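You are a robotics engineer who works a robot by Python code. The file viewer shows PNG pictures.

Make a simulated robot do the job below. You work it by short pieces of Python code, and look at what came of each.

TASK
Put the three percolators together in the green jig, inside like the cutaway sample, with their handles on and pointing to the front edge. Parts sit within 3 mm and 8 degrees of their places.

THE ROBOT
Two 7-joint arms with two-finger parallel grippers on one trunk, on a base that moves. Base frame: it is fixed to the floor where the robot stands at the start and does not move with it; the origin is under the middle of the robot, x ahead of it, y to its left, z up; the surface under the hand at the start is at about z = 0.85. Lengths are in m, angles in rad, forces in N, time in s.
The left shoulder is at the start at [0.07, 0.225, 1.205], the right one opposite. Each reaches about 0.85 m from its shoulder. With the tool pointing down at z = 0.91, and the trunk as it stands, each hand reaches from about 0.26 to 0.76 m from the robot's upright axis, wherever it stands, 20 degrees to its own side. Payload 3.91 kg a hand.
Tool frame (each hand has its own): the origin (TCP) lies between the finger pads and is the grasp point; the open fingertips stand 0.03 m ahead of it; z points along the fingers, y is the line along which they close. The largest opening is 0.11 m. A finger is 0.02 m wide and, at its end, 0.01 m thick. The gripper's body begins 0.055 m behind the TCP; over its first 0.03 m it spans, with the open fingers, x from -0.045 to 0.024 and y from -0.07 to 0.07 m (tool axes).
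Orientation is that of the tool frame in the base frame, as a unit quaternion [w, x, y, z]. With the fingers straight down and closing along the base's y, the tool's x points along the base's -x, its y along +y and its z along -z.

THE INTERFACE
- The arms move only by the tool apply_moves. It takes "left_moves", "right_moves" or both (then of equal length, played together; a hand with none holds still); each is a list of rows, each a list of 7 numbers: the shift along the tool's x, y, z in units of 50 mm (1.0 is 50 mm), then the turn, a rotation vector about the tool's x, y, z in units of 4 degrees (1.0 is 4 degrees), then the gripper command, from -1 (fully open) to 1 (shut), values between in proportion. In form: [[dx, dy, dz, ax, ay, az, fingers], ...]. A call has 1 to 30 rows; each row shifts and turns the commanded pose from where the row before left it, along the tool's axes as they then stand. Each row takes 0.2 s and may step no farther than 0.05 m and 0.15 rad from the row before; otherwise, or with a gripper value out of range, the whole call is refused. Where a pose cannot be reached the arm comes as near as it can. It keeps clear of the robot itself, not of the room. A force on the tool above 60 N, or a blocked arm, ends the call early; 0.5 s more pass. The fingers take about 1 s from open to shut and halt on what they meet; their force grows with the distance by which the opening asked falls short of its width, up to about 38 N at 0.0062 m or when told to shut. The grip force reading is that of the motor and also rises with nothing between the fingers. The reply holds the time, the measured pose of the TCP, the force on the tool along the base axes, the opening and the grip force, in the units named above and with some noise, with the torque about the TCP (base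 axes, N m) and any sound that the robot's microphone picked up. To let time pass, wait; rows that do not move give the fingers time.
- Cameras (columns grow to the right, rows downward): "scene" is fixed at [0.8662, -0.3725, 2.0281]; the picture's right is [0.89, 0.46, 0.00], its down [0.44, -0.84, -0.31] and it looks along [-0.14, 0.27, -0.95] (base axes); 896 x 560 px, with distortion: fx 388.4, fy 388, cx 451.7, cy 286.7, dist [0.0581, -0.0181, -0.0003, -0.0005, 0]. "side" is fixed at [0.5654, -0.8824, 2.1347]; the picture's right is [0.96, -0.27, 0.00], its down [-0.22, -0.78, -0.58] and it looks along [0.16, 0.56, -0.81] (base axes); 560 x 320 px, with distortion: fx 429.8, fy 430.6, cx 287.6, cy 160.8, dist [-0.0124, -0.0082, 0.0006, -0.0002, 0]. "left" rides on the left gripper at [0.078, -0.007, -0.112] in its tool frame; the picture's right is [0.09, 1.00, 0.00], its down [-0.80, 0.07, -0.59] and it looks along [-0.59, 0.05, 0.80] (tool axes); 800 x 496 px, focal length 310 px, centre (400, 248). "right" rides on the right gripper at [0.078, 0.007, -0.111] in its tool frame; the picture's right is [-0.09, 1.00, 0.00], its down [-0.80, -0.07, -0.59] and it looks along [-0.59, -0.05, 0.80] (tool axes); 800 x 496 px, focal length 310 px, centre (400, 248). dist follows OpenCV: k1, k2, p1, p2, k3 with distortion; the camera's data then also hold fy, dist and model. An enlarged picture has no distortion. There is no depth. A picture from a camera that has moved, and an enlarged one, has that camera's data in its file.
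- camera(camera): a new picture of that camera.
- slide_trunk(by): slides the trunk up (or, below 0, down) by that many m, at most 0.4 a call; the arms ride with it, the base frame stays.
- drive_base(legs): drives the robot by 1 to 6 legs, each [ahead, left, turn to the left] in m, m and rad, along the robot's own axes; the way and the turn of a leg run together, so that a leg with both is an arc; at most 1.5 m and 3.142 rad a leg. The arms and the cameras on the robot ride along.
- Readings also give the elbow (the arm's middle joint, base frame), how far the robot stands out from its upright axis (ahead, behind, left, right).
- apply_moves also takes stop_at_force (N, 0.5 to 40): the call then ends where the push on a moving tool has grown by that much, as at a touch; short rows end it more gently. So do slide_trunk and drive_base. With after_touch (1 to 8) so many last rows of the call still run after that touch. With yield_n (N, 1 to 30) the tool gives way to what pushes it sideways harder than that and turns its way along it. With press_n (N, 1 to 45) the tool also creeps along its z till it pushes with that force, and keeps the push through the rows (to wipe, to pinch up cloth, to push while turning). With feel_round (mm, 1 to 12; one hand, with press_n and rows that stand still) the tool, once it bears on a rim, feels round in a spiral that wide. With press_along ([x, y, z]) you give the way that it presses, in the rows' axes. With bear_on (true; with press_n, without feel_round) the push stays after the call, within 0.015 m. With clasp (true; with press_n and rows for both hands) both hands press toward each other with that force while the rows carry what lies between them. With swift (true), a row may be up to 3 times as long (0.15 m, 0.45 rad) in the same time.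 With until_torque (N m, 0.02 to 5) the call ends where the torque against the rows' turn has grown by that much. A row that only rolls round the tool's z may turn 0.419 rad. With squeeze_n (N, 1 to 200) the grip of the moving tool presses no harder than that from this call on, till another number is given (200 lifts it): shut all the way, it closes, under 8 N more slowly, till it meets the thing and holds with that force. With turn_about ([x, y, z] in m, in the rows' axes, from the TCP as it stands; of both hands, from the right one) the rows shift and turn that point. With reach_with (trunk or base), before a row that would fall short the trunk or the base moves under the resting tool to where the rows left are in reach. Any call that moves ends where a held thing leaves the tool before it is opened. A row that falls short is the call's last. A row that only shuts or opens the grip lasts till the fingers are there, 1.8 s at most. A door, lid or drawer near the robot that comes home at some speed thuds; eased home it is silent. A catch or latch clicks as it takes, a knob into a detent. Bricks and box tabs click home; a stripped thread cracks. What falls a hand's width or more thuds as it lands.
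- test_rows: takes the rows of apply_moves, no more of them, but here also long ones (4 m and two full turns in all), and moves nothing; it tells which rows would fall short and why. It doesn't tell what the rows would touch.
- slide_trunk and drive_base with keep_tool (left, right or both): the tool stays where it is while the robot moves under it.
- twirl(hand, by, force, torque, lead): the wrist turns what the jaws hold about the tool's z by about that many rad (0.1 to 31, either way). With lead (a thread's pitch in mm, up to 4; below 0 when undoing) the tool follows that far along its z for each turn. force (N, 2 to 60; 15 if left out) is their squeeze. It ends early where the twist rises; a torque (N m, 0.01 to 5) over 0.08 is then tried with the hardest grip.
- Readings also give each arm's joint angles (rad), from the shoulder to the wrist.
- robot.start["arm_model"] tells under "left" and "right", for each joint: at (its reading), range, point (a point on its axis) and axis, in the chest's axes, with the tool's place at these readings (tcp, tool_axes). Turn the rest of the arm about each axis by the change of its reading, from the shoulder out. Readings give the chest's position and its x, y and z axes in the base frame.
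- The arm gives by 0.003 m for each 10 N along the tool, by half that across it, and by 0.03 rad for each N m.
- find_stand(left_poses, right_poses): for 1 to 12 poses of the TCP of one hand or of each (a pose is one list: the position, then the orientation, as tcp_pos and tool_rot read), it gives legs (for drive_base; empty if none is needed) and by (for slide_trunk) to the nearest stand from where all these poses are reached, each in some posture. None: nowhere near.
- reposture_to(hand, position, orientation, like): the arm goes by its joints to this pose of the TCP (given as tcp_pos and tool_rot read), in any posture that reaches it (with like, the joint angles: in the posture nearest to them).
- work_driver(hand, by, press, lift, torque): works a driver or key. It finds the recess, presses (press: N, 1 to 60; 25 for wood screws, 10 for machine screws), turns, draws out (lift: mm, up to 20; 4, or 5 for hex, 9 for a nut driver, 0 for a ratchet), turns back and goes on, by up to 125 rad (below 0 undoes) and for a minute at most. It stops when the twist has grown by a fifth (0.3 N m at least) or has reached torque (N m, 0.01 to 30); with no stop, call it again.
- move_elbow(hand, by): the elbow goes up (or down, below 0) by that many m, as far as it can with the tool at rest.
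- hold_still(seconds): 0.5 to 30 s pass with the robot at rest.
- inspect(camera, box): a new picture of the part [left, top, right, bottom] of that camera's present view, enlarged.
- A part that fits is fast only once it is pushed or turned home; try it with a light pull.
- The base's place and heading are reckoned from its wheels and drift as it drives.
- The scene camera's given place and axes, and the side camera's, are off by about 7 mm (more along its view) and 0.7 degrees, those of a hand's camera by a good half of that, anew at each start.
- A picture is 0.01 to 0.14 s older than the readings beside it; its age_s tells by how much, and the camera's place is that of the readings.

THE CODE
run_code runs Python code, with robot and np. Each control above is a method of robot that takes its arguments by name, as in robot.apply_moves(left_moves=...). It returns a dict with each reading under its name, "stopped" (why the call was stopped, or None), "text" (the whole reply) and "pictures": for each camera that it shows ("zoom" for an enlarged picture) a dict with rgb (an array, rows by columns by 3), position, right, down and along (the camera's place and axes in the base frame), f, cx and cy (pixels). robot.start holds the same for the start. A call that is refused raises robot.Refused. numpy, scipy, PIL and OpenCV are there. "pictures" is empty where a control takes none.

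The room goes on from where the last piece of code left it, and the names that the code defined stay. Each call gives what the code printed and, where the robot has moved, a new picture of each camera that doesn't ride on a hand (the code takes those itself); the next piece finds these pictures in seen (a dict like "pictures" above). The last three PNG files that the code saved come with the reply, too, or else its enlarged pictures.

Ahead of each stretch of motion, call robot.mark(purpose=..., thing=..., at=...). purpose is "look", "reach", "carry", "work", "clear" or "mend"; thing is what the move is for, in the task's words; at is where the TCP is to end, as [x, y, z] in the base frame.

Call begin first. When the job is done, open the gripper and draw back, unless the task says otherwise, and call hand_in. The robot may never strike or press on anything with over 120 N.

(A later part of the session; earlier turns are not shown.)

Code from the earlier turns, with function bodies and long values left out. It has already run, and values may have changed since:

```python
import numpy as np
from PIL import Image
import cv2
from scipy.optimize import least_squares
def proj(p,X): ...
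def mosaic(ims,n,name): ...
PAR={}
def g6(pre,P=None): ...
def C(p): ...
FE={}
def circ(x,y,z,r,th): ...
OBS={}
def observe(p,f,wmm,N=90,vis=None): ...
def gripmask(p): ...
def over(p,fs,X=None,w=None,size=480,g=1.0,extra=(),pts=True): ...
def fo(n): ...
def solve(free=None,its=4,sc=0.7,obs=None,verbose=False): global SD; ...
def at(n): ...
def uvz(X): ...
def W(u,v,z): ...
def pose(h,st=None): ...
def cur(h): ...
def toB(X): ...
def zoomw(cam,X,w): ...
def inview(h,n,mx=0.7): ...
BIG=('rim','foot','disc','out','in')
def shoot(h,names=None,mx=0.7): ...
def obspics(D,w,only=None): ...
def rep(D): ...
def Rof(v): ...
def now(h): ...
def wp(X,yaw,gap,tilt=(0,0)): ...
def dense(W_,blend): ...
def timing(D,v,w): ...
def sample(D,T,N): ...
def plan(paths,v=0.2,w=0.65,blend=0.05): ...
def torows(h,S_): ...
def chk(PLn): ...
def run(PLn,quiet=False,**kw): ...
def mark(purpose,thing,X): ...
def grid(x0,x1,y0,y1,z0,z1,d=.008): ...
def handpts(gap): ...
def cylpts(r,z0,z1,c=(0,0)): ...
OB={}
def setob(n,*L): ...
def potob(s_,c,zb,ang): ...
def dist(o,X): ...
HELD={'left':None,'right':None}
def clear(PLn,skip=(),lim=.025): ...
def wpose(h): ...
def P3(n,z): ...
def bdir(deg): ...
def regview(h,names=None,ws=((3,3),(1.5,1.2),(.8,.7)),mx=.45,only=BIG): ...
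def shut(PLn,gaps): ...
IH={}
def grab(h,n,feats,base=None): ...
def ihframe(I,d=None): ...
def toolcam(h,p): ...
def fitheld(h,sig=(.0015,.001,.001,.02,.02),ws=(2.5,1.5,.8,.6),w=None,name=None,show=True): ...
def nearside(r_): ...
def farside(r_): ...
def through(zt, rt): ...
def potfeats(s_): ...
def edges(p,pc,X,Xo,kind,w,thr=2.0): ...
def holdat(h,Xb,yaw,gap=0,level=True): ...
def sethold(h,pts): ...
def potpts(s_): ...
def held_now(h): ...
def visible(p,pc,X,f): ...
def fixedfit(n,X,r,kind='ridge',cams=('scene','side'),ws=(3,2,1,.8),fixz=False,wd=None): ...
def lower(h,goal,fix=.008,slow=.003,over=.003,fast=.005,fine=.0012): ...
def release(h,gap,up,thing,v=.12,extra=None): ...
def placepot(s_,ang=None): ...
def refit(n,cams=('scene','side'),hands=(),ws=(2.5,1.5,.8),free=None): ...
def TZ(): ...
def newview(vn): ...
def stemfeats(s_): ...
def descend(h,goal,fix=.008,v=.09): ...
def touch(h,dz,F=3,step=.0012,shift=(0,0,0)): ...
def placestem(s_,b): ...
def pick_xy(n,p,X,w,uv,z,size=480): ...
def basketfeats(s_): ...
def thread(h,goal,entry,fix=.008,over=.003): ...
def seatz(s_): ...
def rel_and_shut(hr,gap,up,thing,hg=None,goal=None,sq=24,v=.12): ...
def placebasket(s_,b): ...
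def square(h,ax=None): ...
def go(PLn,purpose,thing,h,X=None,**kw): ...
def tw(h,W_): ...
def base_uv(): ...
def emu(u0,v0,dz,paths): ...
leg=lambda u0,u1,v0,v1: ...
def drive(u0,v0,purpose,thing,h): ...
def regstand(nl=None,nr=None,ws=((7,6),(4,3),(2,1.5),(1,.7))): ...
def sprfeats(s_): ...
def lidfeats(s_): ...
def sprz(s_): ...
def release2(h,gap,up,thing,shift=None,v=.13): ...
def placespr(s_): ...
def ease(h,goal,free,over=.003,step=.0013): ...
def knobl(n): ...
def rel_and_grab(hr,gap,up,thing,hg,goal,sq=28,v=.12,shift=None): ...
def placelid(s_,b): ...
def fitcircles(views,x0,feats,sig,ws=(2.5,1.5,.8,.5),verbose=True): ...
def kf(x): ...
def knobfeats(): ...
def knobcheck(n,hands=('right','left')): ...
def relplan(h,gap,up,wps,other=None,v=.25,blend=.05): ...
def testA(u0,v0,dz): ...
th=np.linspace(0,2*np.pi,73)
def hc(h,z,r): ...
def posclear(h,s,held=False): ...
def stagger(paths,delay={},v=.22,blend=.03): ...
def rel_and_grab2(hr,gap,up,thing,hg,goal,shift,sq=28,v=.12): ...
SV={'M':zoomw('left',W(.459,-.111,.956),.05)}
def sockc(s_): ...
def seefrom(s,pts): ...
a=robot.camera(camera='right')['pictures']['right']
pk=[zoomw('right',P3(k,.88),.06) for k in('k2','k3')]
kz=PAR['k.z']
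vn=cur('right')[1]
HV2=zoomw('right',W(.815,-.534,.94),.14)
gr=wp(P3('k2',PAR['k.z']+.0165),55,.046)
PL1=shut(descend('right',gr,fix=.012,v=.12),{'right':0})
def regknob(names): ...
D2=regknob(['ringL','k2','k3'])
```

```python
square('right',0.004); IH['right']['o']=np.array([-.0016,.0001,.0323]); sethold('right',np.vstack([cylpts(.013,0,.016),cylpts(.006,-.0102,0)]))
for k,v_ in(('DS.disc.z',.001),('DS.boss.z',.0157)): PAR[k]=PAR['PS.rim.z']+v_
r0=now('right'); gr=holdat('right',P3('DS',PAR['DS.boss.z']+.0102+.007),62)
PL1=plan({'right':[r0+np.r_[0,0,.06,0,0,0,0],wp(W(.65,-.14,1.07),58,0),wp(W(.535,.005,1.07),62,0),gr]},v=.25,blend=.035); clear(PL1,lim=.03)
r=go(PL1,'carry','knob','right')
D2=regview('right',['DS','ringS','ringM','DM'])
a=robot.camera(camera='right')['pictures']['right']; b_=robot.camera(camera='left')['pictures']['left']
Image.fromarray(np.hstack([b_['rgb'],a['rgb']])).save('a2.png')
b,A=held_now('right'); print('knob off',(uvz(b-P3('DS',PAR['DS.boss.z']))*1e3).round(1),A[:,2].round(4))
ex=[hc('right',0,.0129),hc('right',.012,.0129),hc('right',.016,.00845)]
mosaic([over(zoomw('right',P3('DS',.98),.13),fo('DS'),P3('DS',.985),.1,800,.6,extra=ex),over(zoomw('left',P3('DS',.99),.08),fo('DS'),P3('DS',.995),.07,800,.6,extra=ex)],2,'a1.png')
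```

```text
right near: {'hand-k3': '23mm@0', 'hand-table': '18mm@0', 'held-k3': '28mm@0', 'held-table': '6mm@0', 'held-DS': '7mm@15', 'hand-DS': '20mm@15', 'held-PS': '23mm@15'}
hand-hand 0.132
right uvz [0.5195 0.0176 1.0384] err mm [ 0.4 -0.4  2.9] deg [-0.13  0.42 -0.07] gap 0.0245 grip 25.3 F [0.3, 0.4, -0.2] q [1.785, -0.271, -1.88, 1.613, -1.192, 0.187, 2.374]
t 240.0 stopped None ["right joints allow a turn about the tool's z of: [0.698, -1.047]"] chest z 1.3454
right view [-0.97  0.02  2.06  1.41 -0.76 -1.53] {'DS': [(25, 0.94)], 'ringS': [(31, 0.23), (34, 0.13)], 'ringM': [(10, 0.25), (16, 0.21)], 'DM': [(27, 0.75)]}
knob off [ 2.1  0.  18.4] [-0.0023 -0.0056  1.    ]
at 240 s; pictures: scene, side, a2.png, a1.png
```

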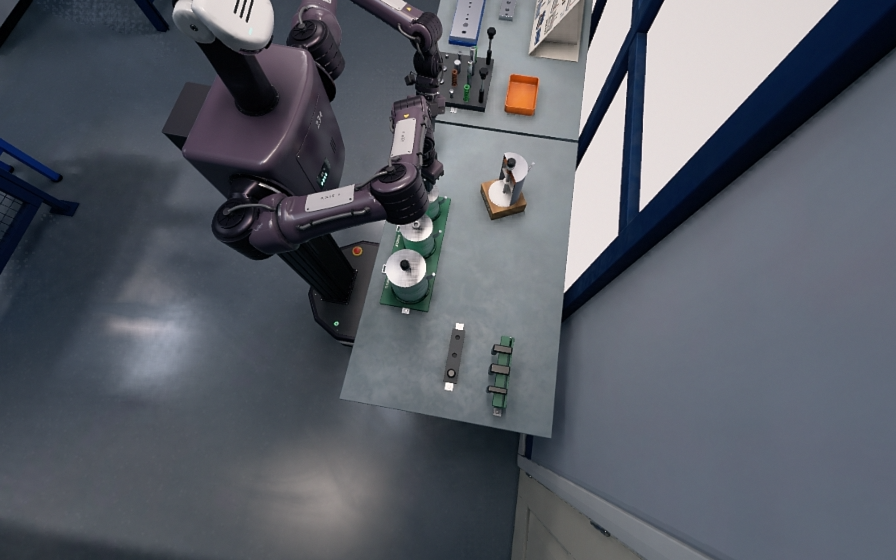

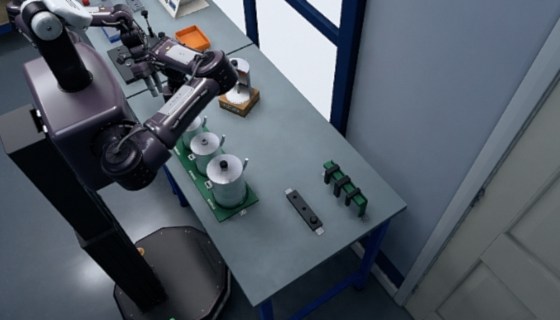

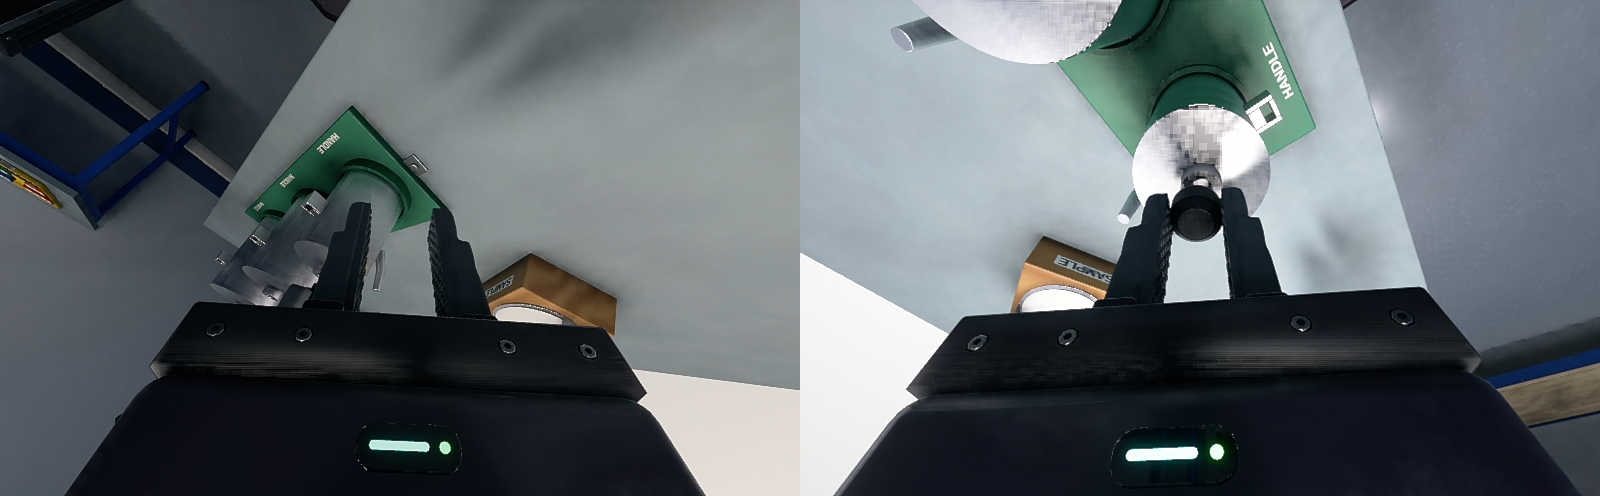

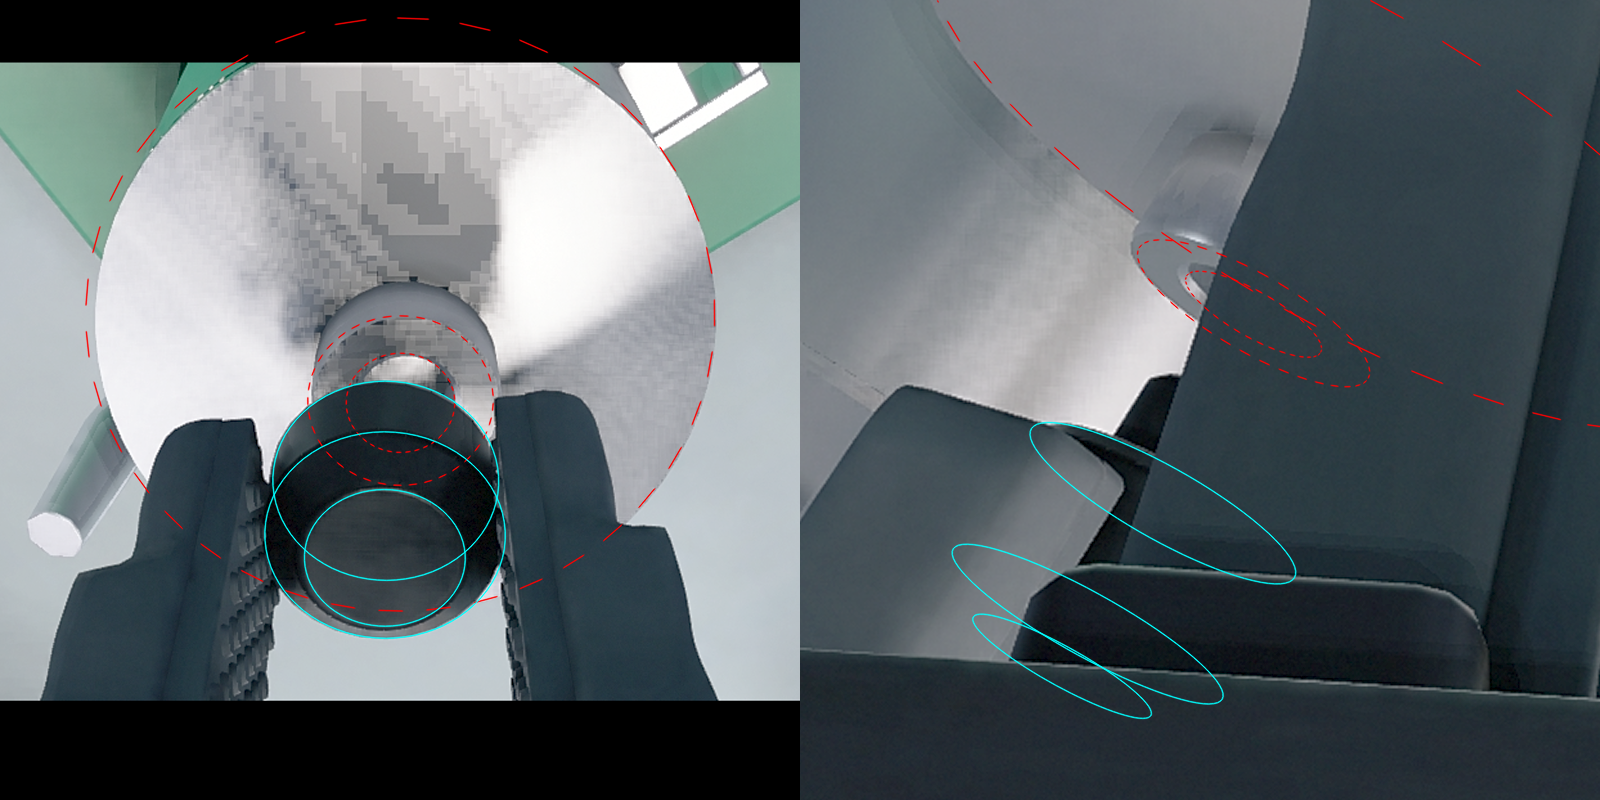

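```python
def resetview(h):
    vn=cur(h)[1]
    for k in range(6): PAR[f'vw.{vn}.{k}']=0.
    for key in [k for k,o in OBS.items() if o['p'].get('view')==vn]: OBS.pop(key)
for key in [k for k,o in OBS.items() if o['f'].startswith('DS.')]: OBS.pop(key)
resetview('right'); D2=regview('right',['ringS','ringM','DM'])
D=regview('left',['ringS','ringM','ringL','DM','DL'])
Xc=P3('DS',.975)+W(-.005,-.01,0); pz=zoomw('right',Xc,.14); pl=zoomw('left',P3('DS',.975),.12)
for w_ in(2,1,.6):
    for f_ in fo('DS'): observe(pz,f_,w_); observe(pl,f_,w_)
    solve(free=lambda k:k in('DS.x','DS.y'),sc=max(.7,w_))
print('lid-pot',(uvz(P3('DS',0)-P3('PS',0))*1e3).round(1),[(p['cam'],f_,len(o['th']),round(o['rms'],2)) for p in(pz,pl) for f_ in fo('DS') for o in [OBS.get((id(p),f_))] if o])
b,A=held_now('right'); print('knob off',(uvz(b-P3('DS',PAR['DS.boss.z']))*1e3).round(1),A[:,2].round(4))
ex=[hc('right',0,.0129),hc('right',.012,.0129),hc('right',.016,.00845),hc('right',-.0102,.005),hc('right',-.009,.006)]
mosaic([over(pz,fo('DS'),P3('DS',.98),.1,900,.6,extra=ex[:3]),over(zoomw('left',P3('DS',.99),.08),fo('DS'),P3('DS',.992),.05,900,.6,extra=ex)],2,'a1.png')
```

```text
right view [-0.76  0.57  2.09  3.12 -1.79 -0.76] {'ringS': [(29, 0.16), (33, 0.16)], 'ringM': [(10, 0.15), (16, 0.12)], 'DM': [(26, 0.43)]}
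left view [ 0.78  0.76 -1.05  0.28 -0.32  0.5 ] {'ringS': [(43, 0.07), (47, 0.1)], 'ringM': [(10, 0.13)], 'ringL': [(14, 0.1), (17, 0.13)], 'DM': [], 'DL': []}
lid-pot [0.9 1.4 0. ] [('right', 'DS.disc', 29, 0.66), ('right', 'DS.boss', 34, 1.2), ('right', 'DS.bore', 22, 0.58), ('left', 'DS.disc', 10, 2.51)]
knob off [ 2.1 -0.6 18.6] [-0.0022 -0.0038  1.    ]
at 240 s; pictures: a1.png
```

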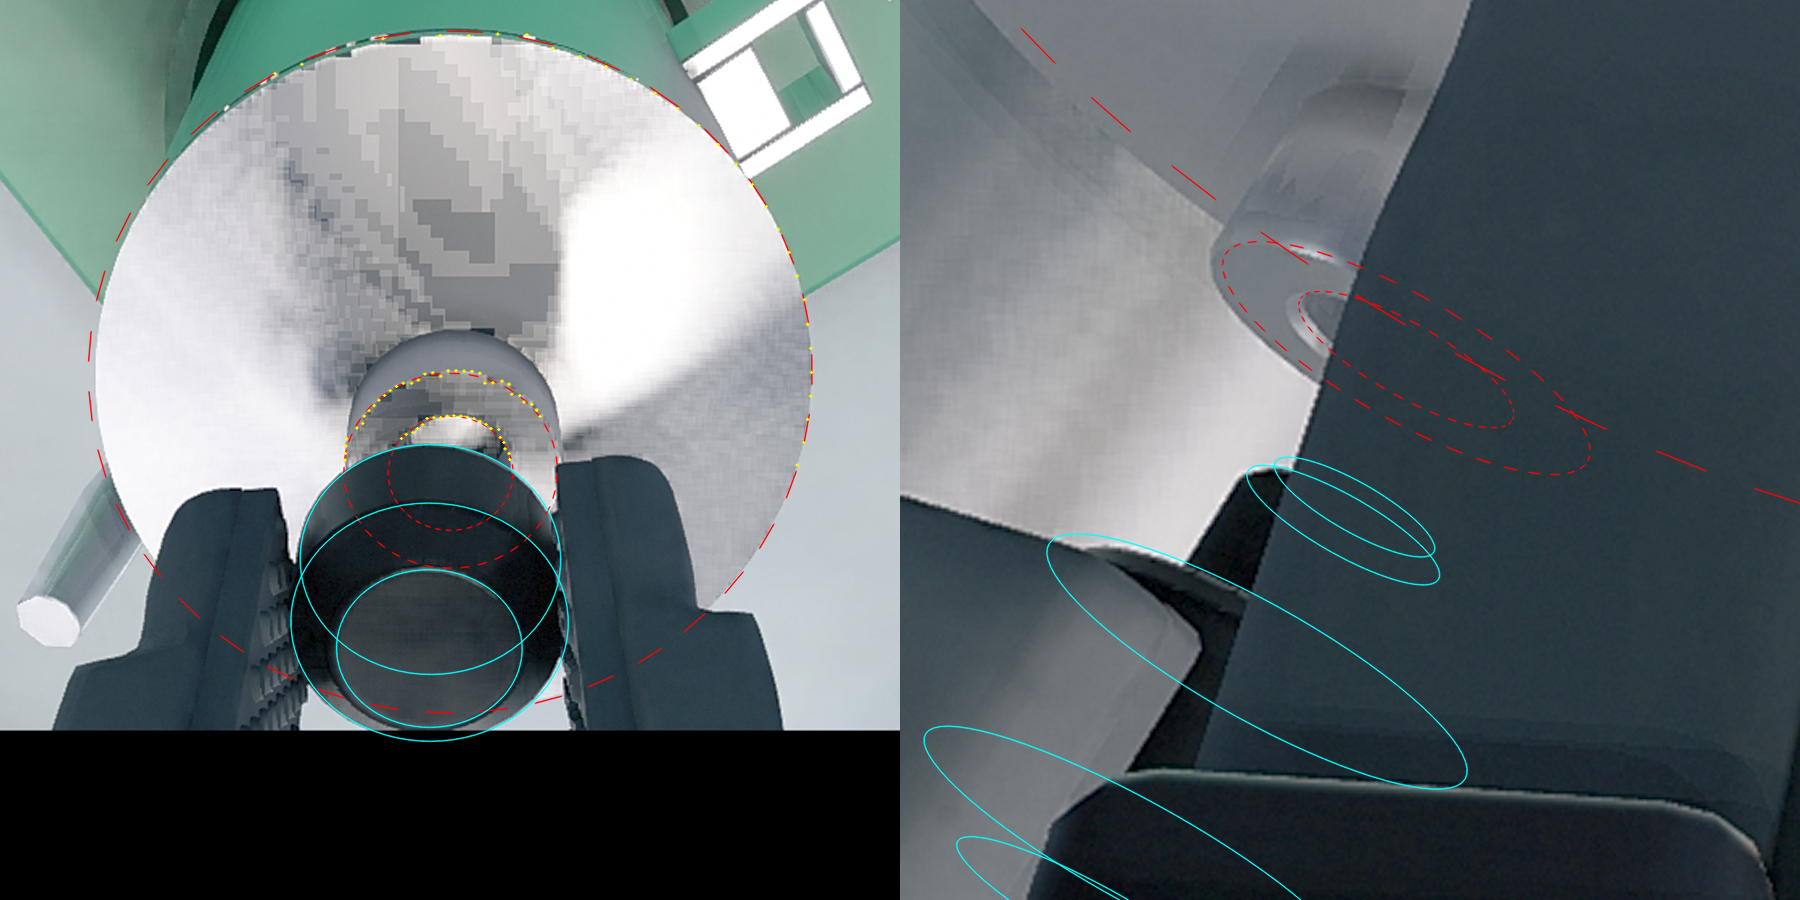

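```python
resetview('right'); D2=regview('right',['ringS','ringM'])
def lidrel(n,s_,p):
    dz=PAR['lidb.z']-PAR['lid.z']; pc=C(p); m=gripmask(p); x=P3(n,PAR[n+'.boss.z']); x0=x.copy(); T=np.linspace(0,2*np.pi,144,endpoint=False)
    F=[(-dz,PAR[f'lid{s_}.disc.r'],'any'),(0,PAR['lidboss.r'],'any'),(0,PAR['lidbore.r'],'any')]
    hm=np.zeros(m.shape,np.uint8)
    if HELD['right'] is not None:
        P,R=wpose('right'); cv2.fillConvexPoly(hm,cv2.convexHull(np.clip(proj(pc,HELD['right']@R.T+P),-2e4,2e4).astype(np.int32)),1); hm=cv2.dilate(hm,np.ones((9,9),np.uint8))
    for w_ in(2.5,1.5,.8,.5):
        E=[]
        for z,r_,k in F:
            X=circ(x[0],x[1],x[2]+z,r_,T); dd=(x-pc['position'])@pc['along']; e,n_,ok=edges(p,pc,X,circ(x[0],x[1],x[2]+z,r_*1.05,T),k,max(1.5,w_/1000/dd*p['f']),1.2)
            u=np.clip(np.round(proj(pc,X)).astype(int),0,[m.shape[1]-1,m.shape[0]-1]); ok&=~(m|(hm>0))[u[:,1],u[:,0]]; E.append((T[ok],e[ok],n_[ok]))
        def f(x,raw=False):
            rr=[((np.atleast_2d(proj(pc,circ(x[0],x[1],x[2]+z,r_,t)))-e)*n_).sum(1) if len(t) else np.zeros(0) for (z,r_,k),(t,e,n_) in zip(F,E)]
            if raw: return rr
            s=max(.8,2*w_); return np.r_[np.concatenate([wt*np.sign(q)*s*np.sqrt(np.log1p((q/s)**2))*np.sqrt(min(1,24/max(len(q),1))) for q,wt in zip(rr,(1,.4,.4))]),(x-x0)/.002]
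        x=least_squares(f,x,x_scale=1e-3).x
    print('lid chg',(uvz(x-x0)*1e3).round(2),[(len(q),round(float(np.median(np.abs(q))),2)) for q in f(x,True) if len(q)])
    return x,[circ(x[0],x[1],x[2]+z,r_,th) for z,r_,k in F]
xs,exl=lidrel('DS','S',pz)
b,A=held_now('right'); print('knob off',(uvz(b-xs)*1e3).round(1),A[:,2].round(4))
mosaic([over(pz,[],P3('DS',.98),.1,1000,.9,extra=exl+[hc('right',0,.0129),hc('right',.012,.0129)])],1,'a1.png')
```

```text
right view [-1.11 -0.07  1.32 -0.33 -0.9   0.44] {'ringS': [(29, 0.13), (34, 0.12)], 'ringM': [(10, 0.15), (16, 0.08)]}
lid chg [ 0.02  0.46 -1.27] [(78, 0.17), (47, 1.49), (48, 0.54)]
knob off [ 2.  -1.5 20.3] [-0.0018 -0.0075  1.    ]
at 240 s; pictures: a1.png
```

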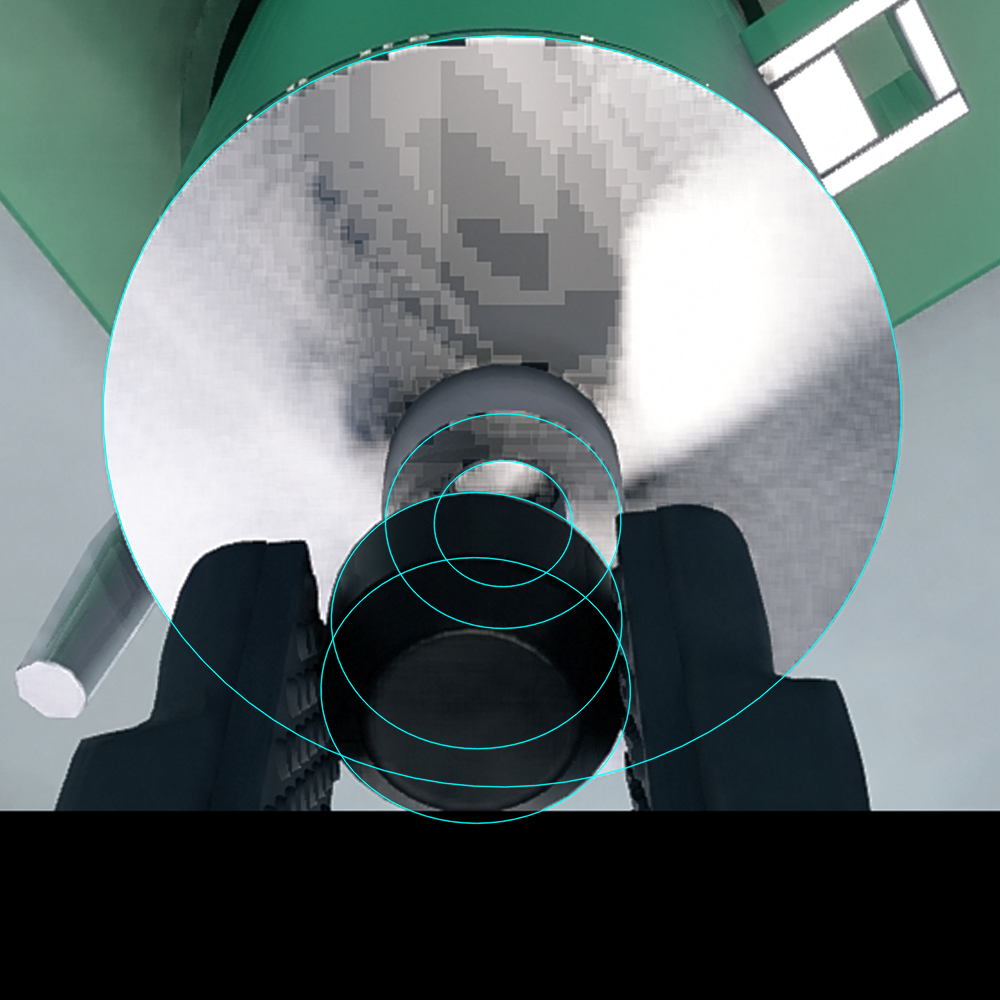

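```python
gr=holdat('right',xs+W(-.0002,-.0002,0),62)
PL1=ease('right',gr,free=.0095,over=.0065,step=.0013); print(len(PL1['right']))
r=go(PL1,'work','knob','right',X=gr,stop_at_force=20)
D2=regview('right',['ringS','ringM']); pz=zoomw('right',Xc,.14)
xs,exl=lidrel('DS','S',pz)
b,A=held_now('right'); print('knob off',(uvz(b-xs)*1e3).round(1),A[:,2].round(4))
mosaic([over(pz,[],P3('DS',.98),.1,800,.9,extra=exl+[hc('right',0,.0129),hc('right',.012,.0129)]),over(zoomw('left',P3('DS',.99),.08),[],P3('DS',.992),.05,800,.6)],2,'a1.png')
```

```text
17
right uvz [0.5167 0.0206 1.02  ] err mm [-2.2  1.5  9.2] deg [-0.21 -0.13 -0.22] gap 0.0245 grip 25.7 F [-0.1, 1.4, 1.9] q [1.751, -0.295, -1.908, 1.587, -1.182, 0.161, 2.37]
t 244.1 stopped stopped in row 17 (right hand): the force on the tool changed by as much as was asked; the commanded pose now lies on the row's line, as far along as the tool got ["right joints allow a turn about the tool's z of: [0.698, -0.873]", 'heard: snap', "stopped in row 17 (right hand): the force on the tool changed by as much as was asked; the commanded pose now lies on the row's line, as far along as the tool got"] chest z 1.3452
right view [-1.91 -0.21 -0.04  0.07 -0.79 -0.36] {'ringS': [(30, 0.15), (34, 0.1)], 'ringM': [(10, 0.16), (17, 0.09)]}
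lid chg [-0.12  0.68 -0.98] [(90, 0.16)]
knob off [-0.6 -0.3  2.7] [-0.0046  0.0025  1.    ]
at 244 s; pictures: scene, side, a1.png
```

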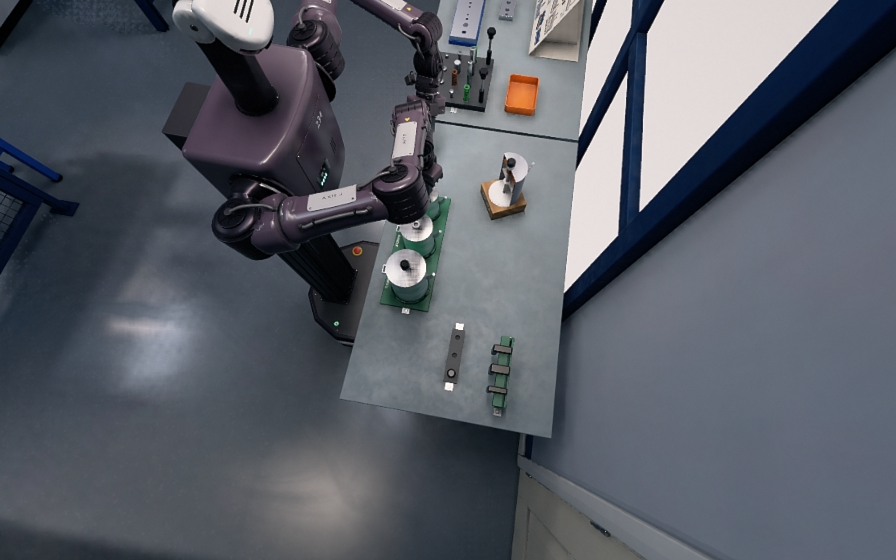

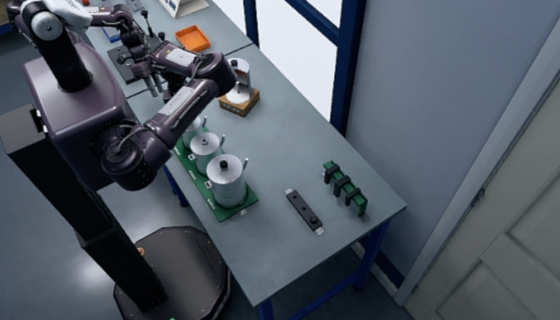

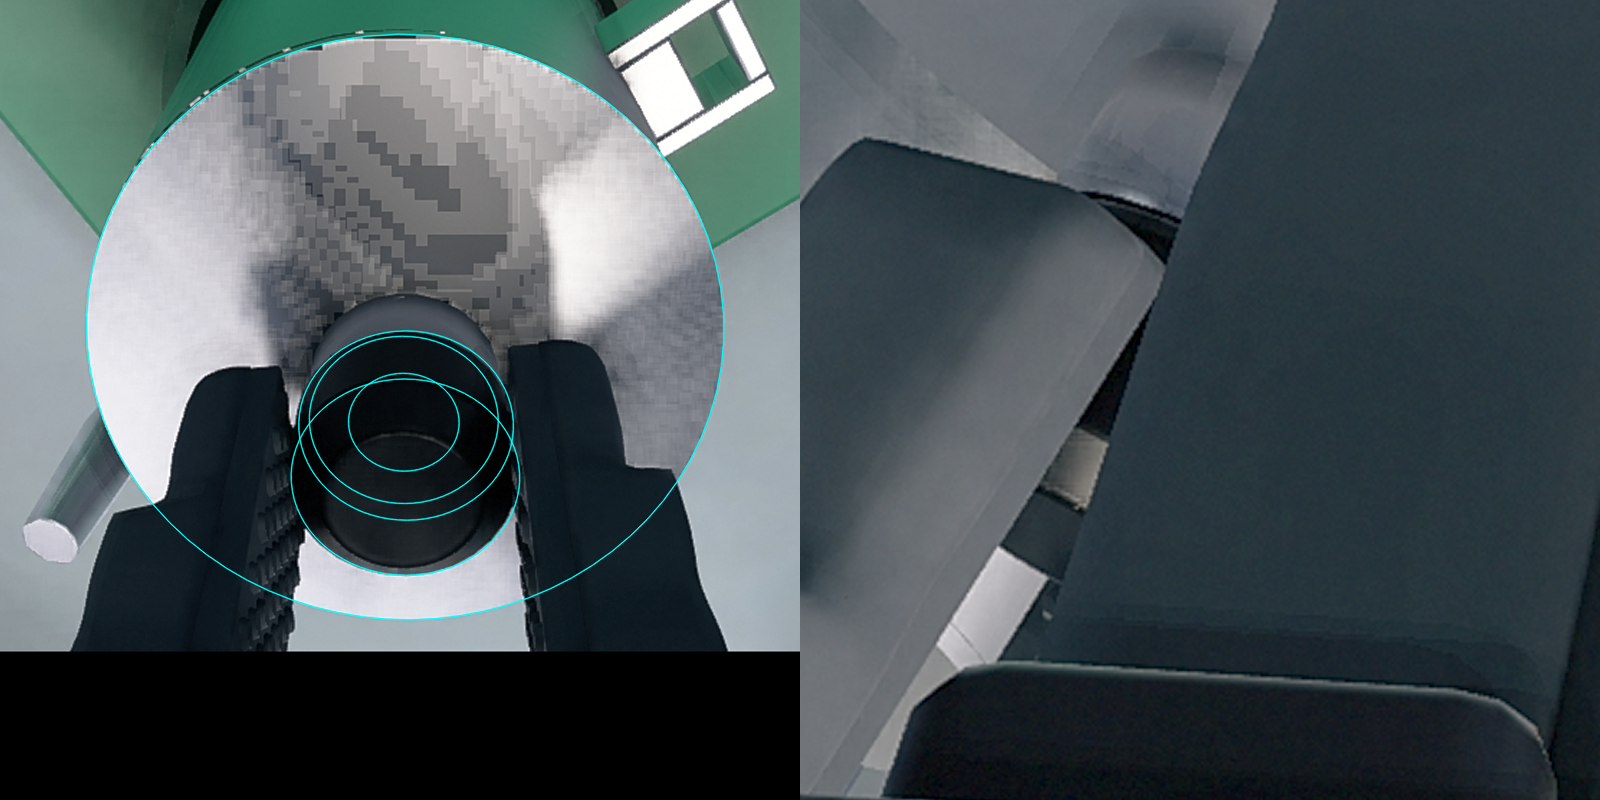

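```python
r=release2('right',.04,.045,'knob'); OB['KS']=[('c',*at('DS'),.013,.985,1.005)]
D2=regview('right',['ringS','ringM']); SV['S']=zoomw('right',sockc('S'),.05); pz=zoomw('right',Xc,.14)
xs,exl=lidrel('DS','S',pz); print('lid-pot',(uvz(xs-P3('PS',PAR['PS.rim.z']+.0157))*1e3).round(1))
mosaic([over(pz,[],P3('DS',.98),.11,800,.7,extra=exl[:1]+[circ(*(xs+[0,0,z]),r_,th) for z,r_ in((.0018,.0129),(.0178,.00845))]),over(zoomw('left',P3('DS',.99),.08),[],P3('DS',.992),.05,800,.6)],2,'a1.png')
gr=wp(P3('k3',.955),55,.046)
PL1=plan({'right':[wp(W(.64,-.09,1.075),58,.046),wp(W(.69,-.46,1.03),55,.046),gr]},v=.27,blend=.05); clear(PL1,lim=.035); chk(PL1)
```

```text
right uvz [0.5168 0.0198 1.0647] err mm [-1.5  0.5 -0.3] deg [0.07 0.21 0.07] gap 0.0404 grip 0.1 F [0.7, 0.1, 0.4] q [1.82, -0.26, -1.813, 1.627, -1.255, 0.22, 2.379]
t 246.0 stopped None ["right joints allow a turn about the tool's z of: [0.698, -1.396]"] chest z 1.3454
right view [-2.3  -0.87 -0.2   0.39 -1.42  0.04] {'ringS': [(29, 0.15), (34, 0.15)], 'ringM': [(13, 0.14), (17, 0.11)]}
lid chg [-0.32  0.31 -0.95] [(99, 0.16), (35, 1.15), (19, 1.42)]
lid-pot [ 0.6  1.7 -1. ]
right near: {'hand-KS': '30mm@0', 'hand-PL': '25mm@7'}
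hand-hand 0.136
{'right': 14} every row is in reach
at 246 s; pictures: scene, side, a1.png
```

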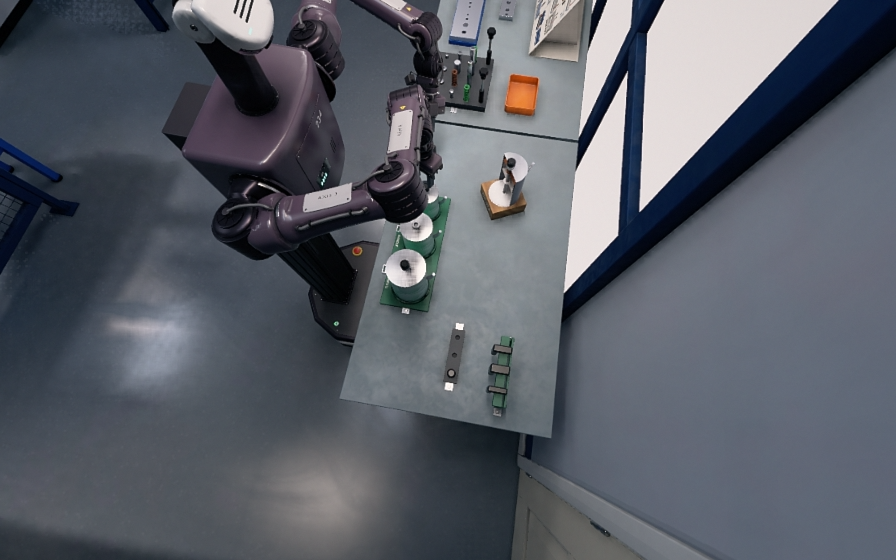

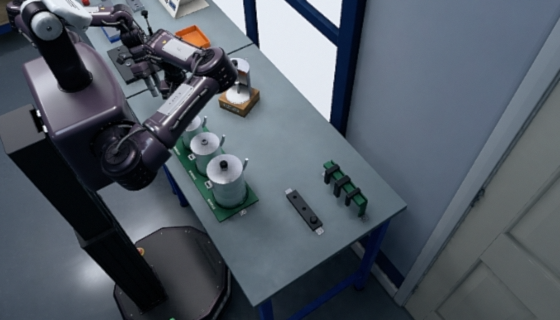

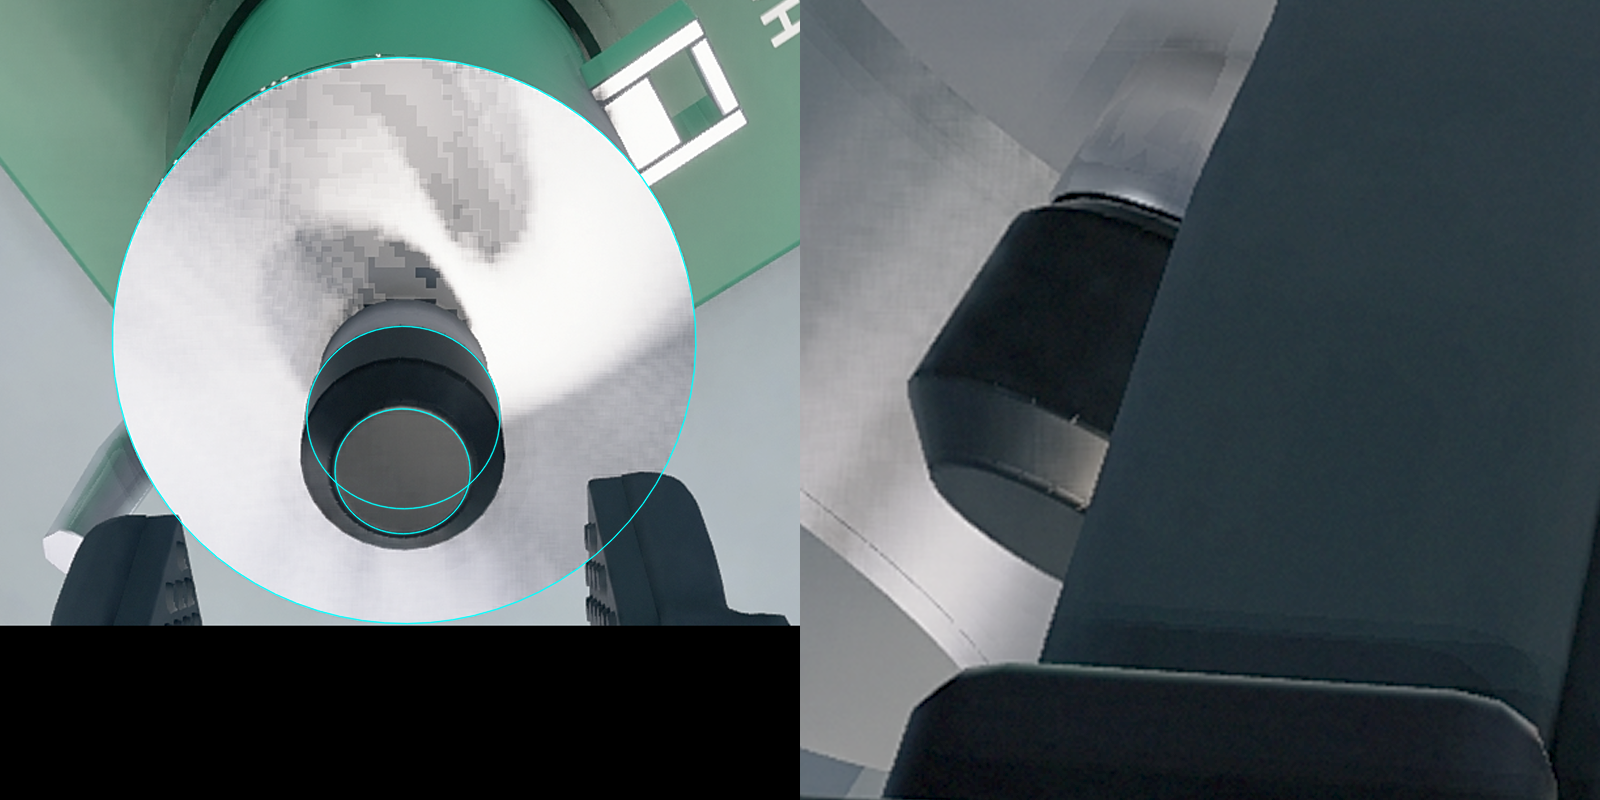

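```python
d=xs-P3('DS',0); PAR['DS.x']+=d[0]; PAR['DS.y']+=d[1]; PAR['DS.disc.z']-=.0005; PAR['DS.boss.z']-=.0005
r=go(PL1,'reach','knob','right')
D2=regknob(['ringL','k3'])
mosaic([over(D2[k],fo(k),P3(k,.88),.045,600,.5,extra=[circ(*P3(k,kz-.016),.0129,th),circ(*P3(k,kz-.004),.0129,th)]) for k in('k3',)]+[over(D2['ringL'],fo('ringL'),None,None,600,.6)],2,'a1.png')
a=robot.camera(camera='right')['pictures']['right']; Image.fromarray(a['rgb']).save('a2.png')
print((uvz(now('right')[:3]-P3('k3',PAR['k.z']+.0165))*1e3).round(1))
```

```text
Traceback (most recent call last):
  File "code148", line 2, in <module>
    r=go(PL1,'reach','knob','right')
  File "code65", line 5, in go
    mark(purpose,thing,PLn[h][-1] if X is None else X); return run(PLn,**kw)
                                                               ~~~^^^^^^^^^^
  File "code31", line 42, in run
    r=upd(robot.apply_moves(**rows,**kw))
          ~~~~~~~~~~~~~~~~~^^^^^^^^^^^^^
Refused: row 3 steps farther than a row can; nothing moved
at 246 s; pictures: scene, side
```

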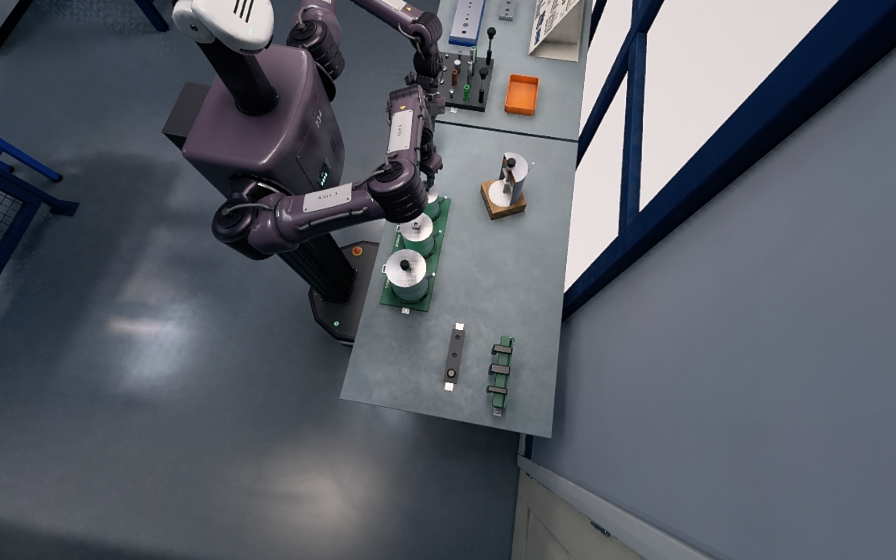

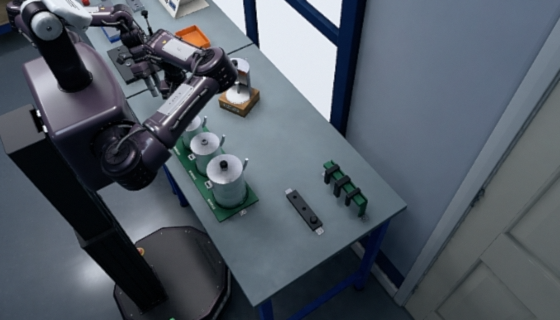

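```python
PL1=plan({'right':[wp(W(.645,-.09,1.08),58,.046),wp(W(.69,-.46,1.035),55,.046),gr]},v=.24,blend=.05); clear(PL1,lim=.035)
r=go(PL1,'reach','knob','right')
D2=regknob(['ringL','k3'])
mosaic([over(D2[k],fo(k),P3(k,.88),.045,600,.5,extra=[circ(*P3(k,kz-.016),.0129,th),circ(*P3(k,kz-.004),.0129,th)]) for k in('k3',)]+[over(D2['ringL'],fo('ringL'),None,None,600,.6)],2,'a1.png')
a=robot.camera(camera='right')['pictures']['right']; Image.fromarray(a['rgb']).save('a2.png')
print((uvz(now('right')[:3]-P3('k3',PAR['k.z']+.0165))*1e3).round(1))
```

```text
right near: {'hand-KS': '30mm@0', 'hand-PL': '30mm@8'}
hand-hand 0.136
right uvz [ 0.6933 -0.5032  0.956 ] err mm [-0.4  1.5  1. ] deg [0.35 0.05 0.47] gap 0.0454 grip 0.1 F [0.2, 0.0, 0.8] q [1.705, 0.946, -2.211, 1.47, -1.049, 0.134, 1.133]
t 250.3 stopped None ["right joints allow a turn about the tool's z of: [1.92, -4.189]"] chest z 1.3469
[-0.51  0.09  0.18  0.24 -1.55  1.79] {'ringL': [(15, 0.08), (15, 0.07)], 'k3': [(90, 0.24)]}
[ 0.2  1.1 55.3]
at 250 s; pictures: scene, side, a1.png, a2.png
```

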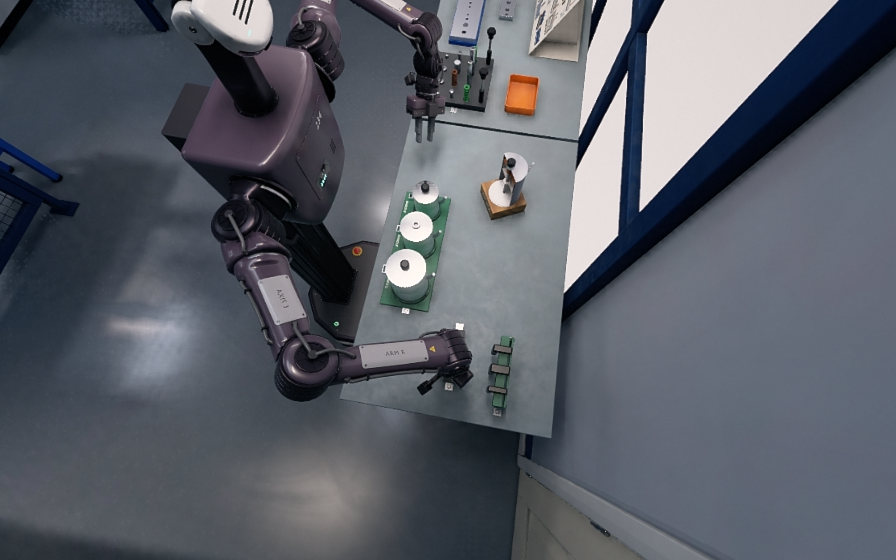

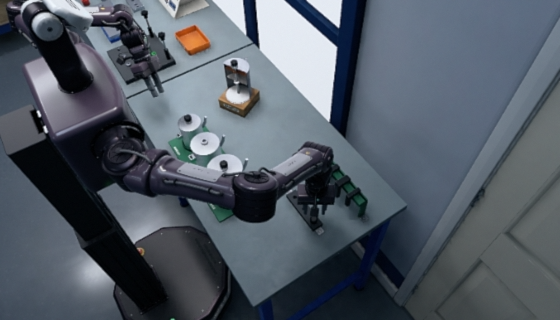

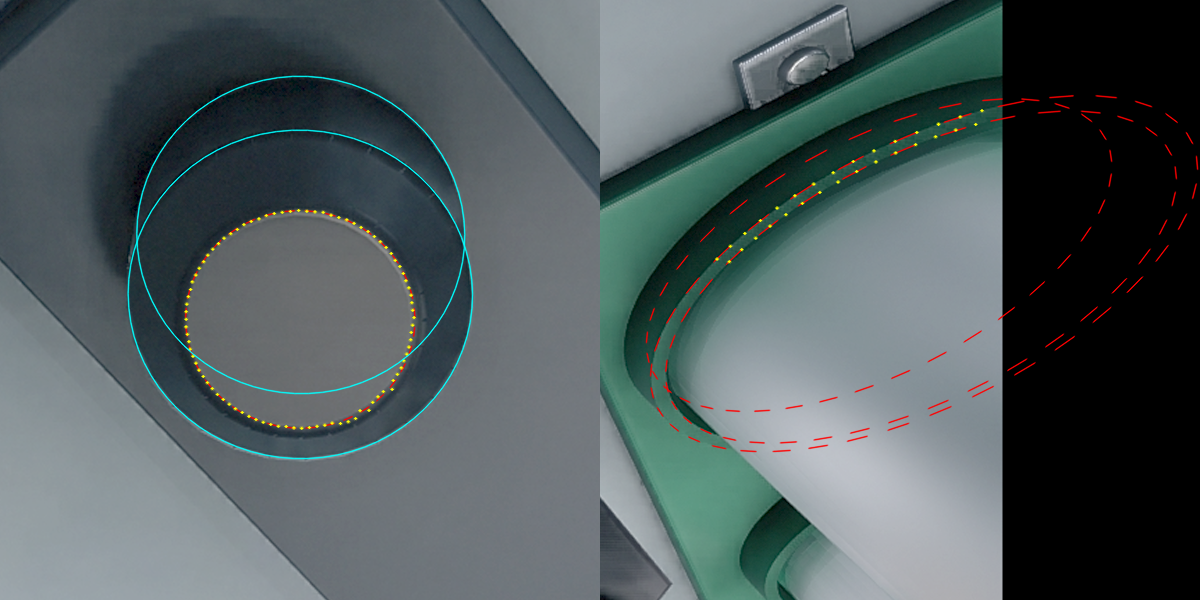

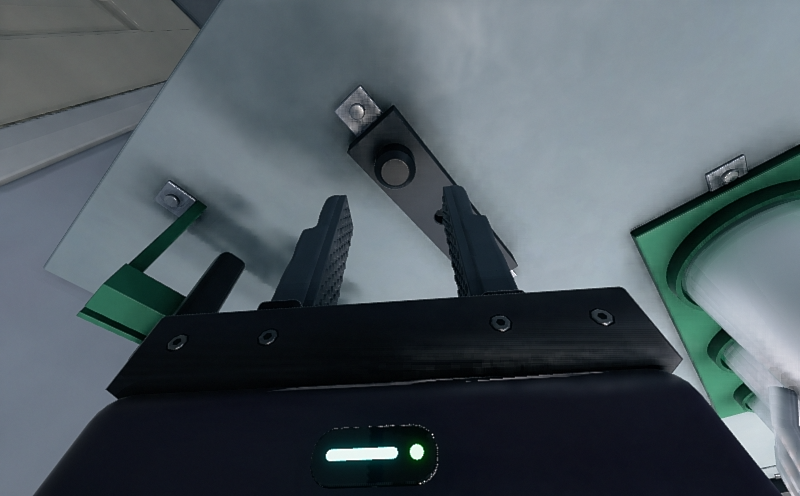

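```python
HV3=zoomw('right',W(.83,-.565,.94),.1)
gr=wp(P3('k3',PAR['k.z']+.0165),55,.046)
PL1=shut(descend('right',gr,fix=.012,v=.12),{'right':0})
r=go(PL1,'reach','knob','right',squeeze_n=28)
D2=regknob(['k3'])
grab('right','k3',knobfeats(),base=P3('k3',PAR['k.z']-.016)); print((IH['right']['o']*1e3).round(1),IH['right']['A'][:,2].round(4))
mosaic([over(D2[k],fo(k),P3(k,.88),.05,700,.5,extra=[circ(*P3(k,kz-.016),.0129,th),circ(*P3(k,kz-.004),.0129,th)]) for k in('k3',)],1,'a1.png')
```

```text
right uvz [ 0.693  -0.503   0.9009] err mm [-0.7  1.7  0.3] deg [ 0.21 -0.35 -0.25] gap 0.0245 grip 22.7 F [0.0, -0.1, -0.7] q [1.546, 0.885, -2.196, 1.367, -0.934, 0.099, 1.124]
t 254.1 stopped None ["right joints allow a turn about the tool's z of: [2.094, -4.189]"] chest z 1.3494
[-1.45 -0.55  2.21  0.38 -0.28  0.02] {'k3': [(70, 0.31)]}
[ 1.6  0.2 30.7] [ 0.005  -0.0061 -1.    ]
at 254 s; pictures: scene, side, a1.png
```

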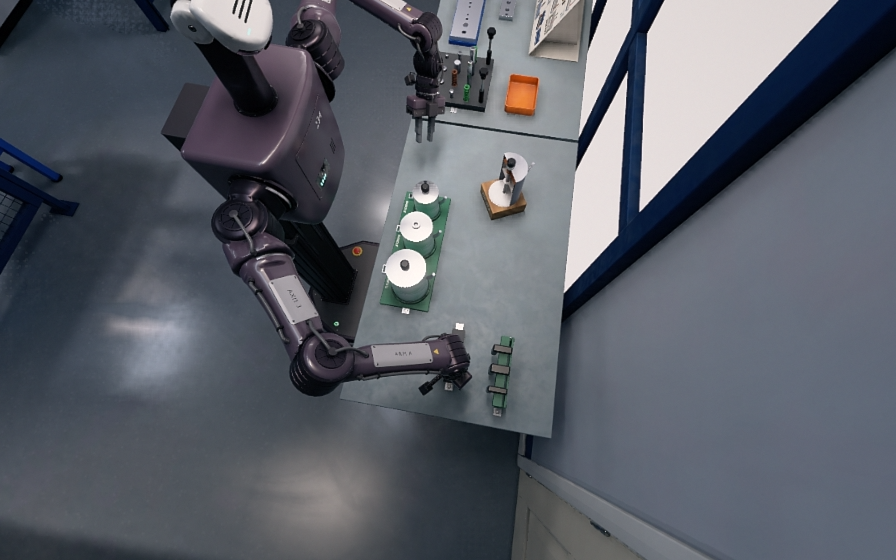

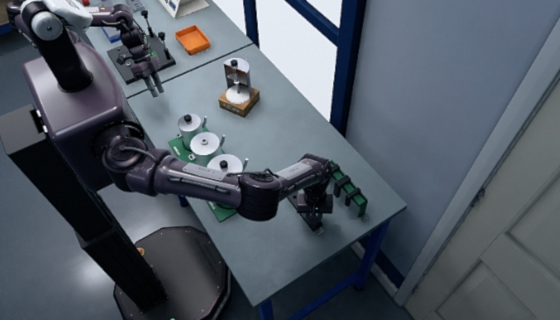

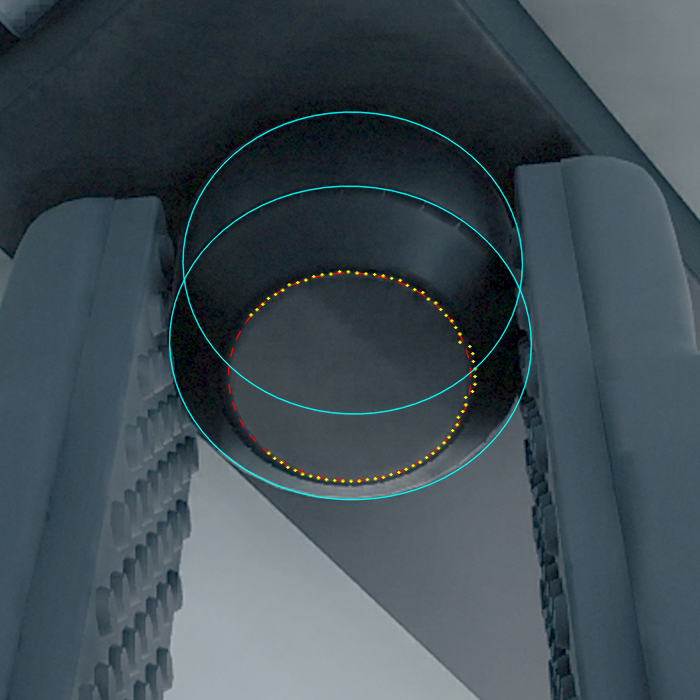

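```python
square('right',0.003); IH['right']['o']=np.array([.0006,.0001,.0325]); sethold('right',np.vstack([cylpts(.013,0,.016),cylpts(.006,-.0102,0)]))
r0=now('right'); gr=holdat('right',P3('DM',PAR['DM.boss.z']+.0102+.007),62)
PL1=plan({'right':[r0+np.r_[0,0,.06,0,0,0,0],wp(W(.665,-.2,1.085),58,0),wp(W(.535,-.118,1.09),62,0),gr]},v=.24,blend=.035); clear(PL1,lim=.03)
r=go(PL1,'carry','knob','right')
D2=regview('right',['ringM','ringS']); XcM=P3('DM',.995)+W(-.005,-.01,0); pz=zoomw('right',XcM,.165)
xm,exl=lidrel('DM','M',pz)
b,A=held_now('right'); print('knob off',(uvz(b-xm)*1e3).round(1),A[:,2].round(4))
D=regview('left',['ringS','ringM','ringL'])
ex=[hc('right',0,.0129),hc('right',.012,.0129),hc('right',-.0102,.005),hc('right',-.009,.006)]
mosaic([over(pz,[],P3('DM',1.0),.115,900,.8,extra=exl+ex[:2]),over(zoomw('left',P3('DM',1.01),.08),[],P3('DM',1.01),.05,900,.6,extra=exl+ex)],2,'a1.png')
```

```text
right near: {'hand-table': '18mm@0', 'held-table': '5mm@0', 'held-DM': '7mm@15', 'hand-DM': '20mm@15', 'held-PM': '23mm@15'}
hand-hand 0.263
right uvz [ 0.5194 -0.1123  1.0589] err mm [ 1.  -1.1  3.3] deg [-0.26  0.25  0.05] gap 0.0245 grip 22.6 F [0.7, 0.4, 0.0] q [1.855, 0.157, -1.887, 2.056, -1.201, 0.124, 2.367]
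t 258.3 stopped None ["right joints allow a turn about the tool's z of: [0.698, -5.411]"] chest z 1.3452
right view [-1.25  0.47 -0.01 -0.14 -1.58  0.99] {'ringM': [(29, 0.19), (32, 0.1)], 'ringS': [(10, 0.16), (15, 0.11)]}
lid chg [-0.09  0.26  0.29] [(94, 0.15), (46, 1.27), (44, 0.62)]
knob off [ 2.6 -1.7 20.5] [ 0.0002 -0.0042  1.    ]
left view [ 0.49  0.81 -0.21  1.22 -0.75  1.19] {'ringS': [(43, 0.09), (47, 0.12)], 'ringM': [(12, 0.08), (13, 0.06)], 'ringL': [(10, 0.12), (9, 0.06)]}
at 258 s; pictures: scene, side, a1.png
```

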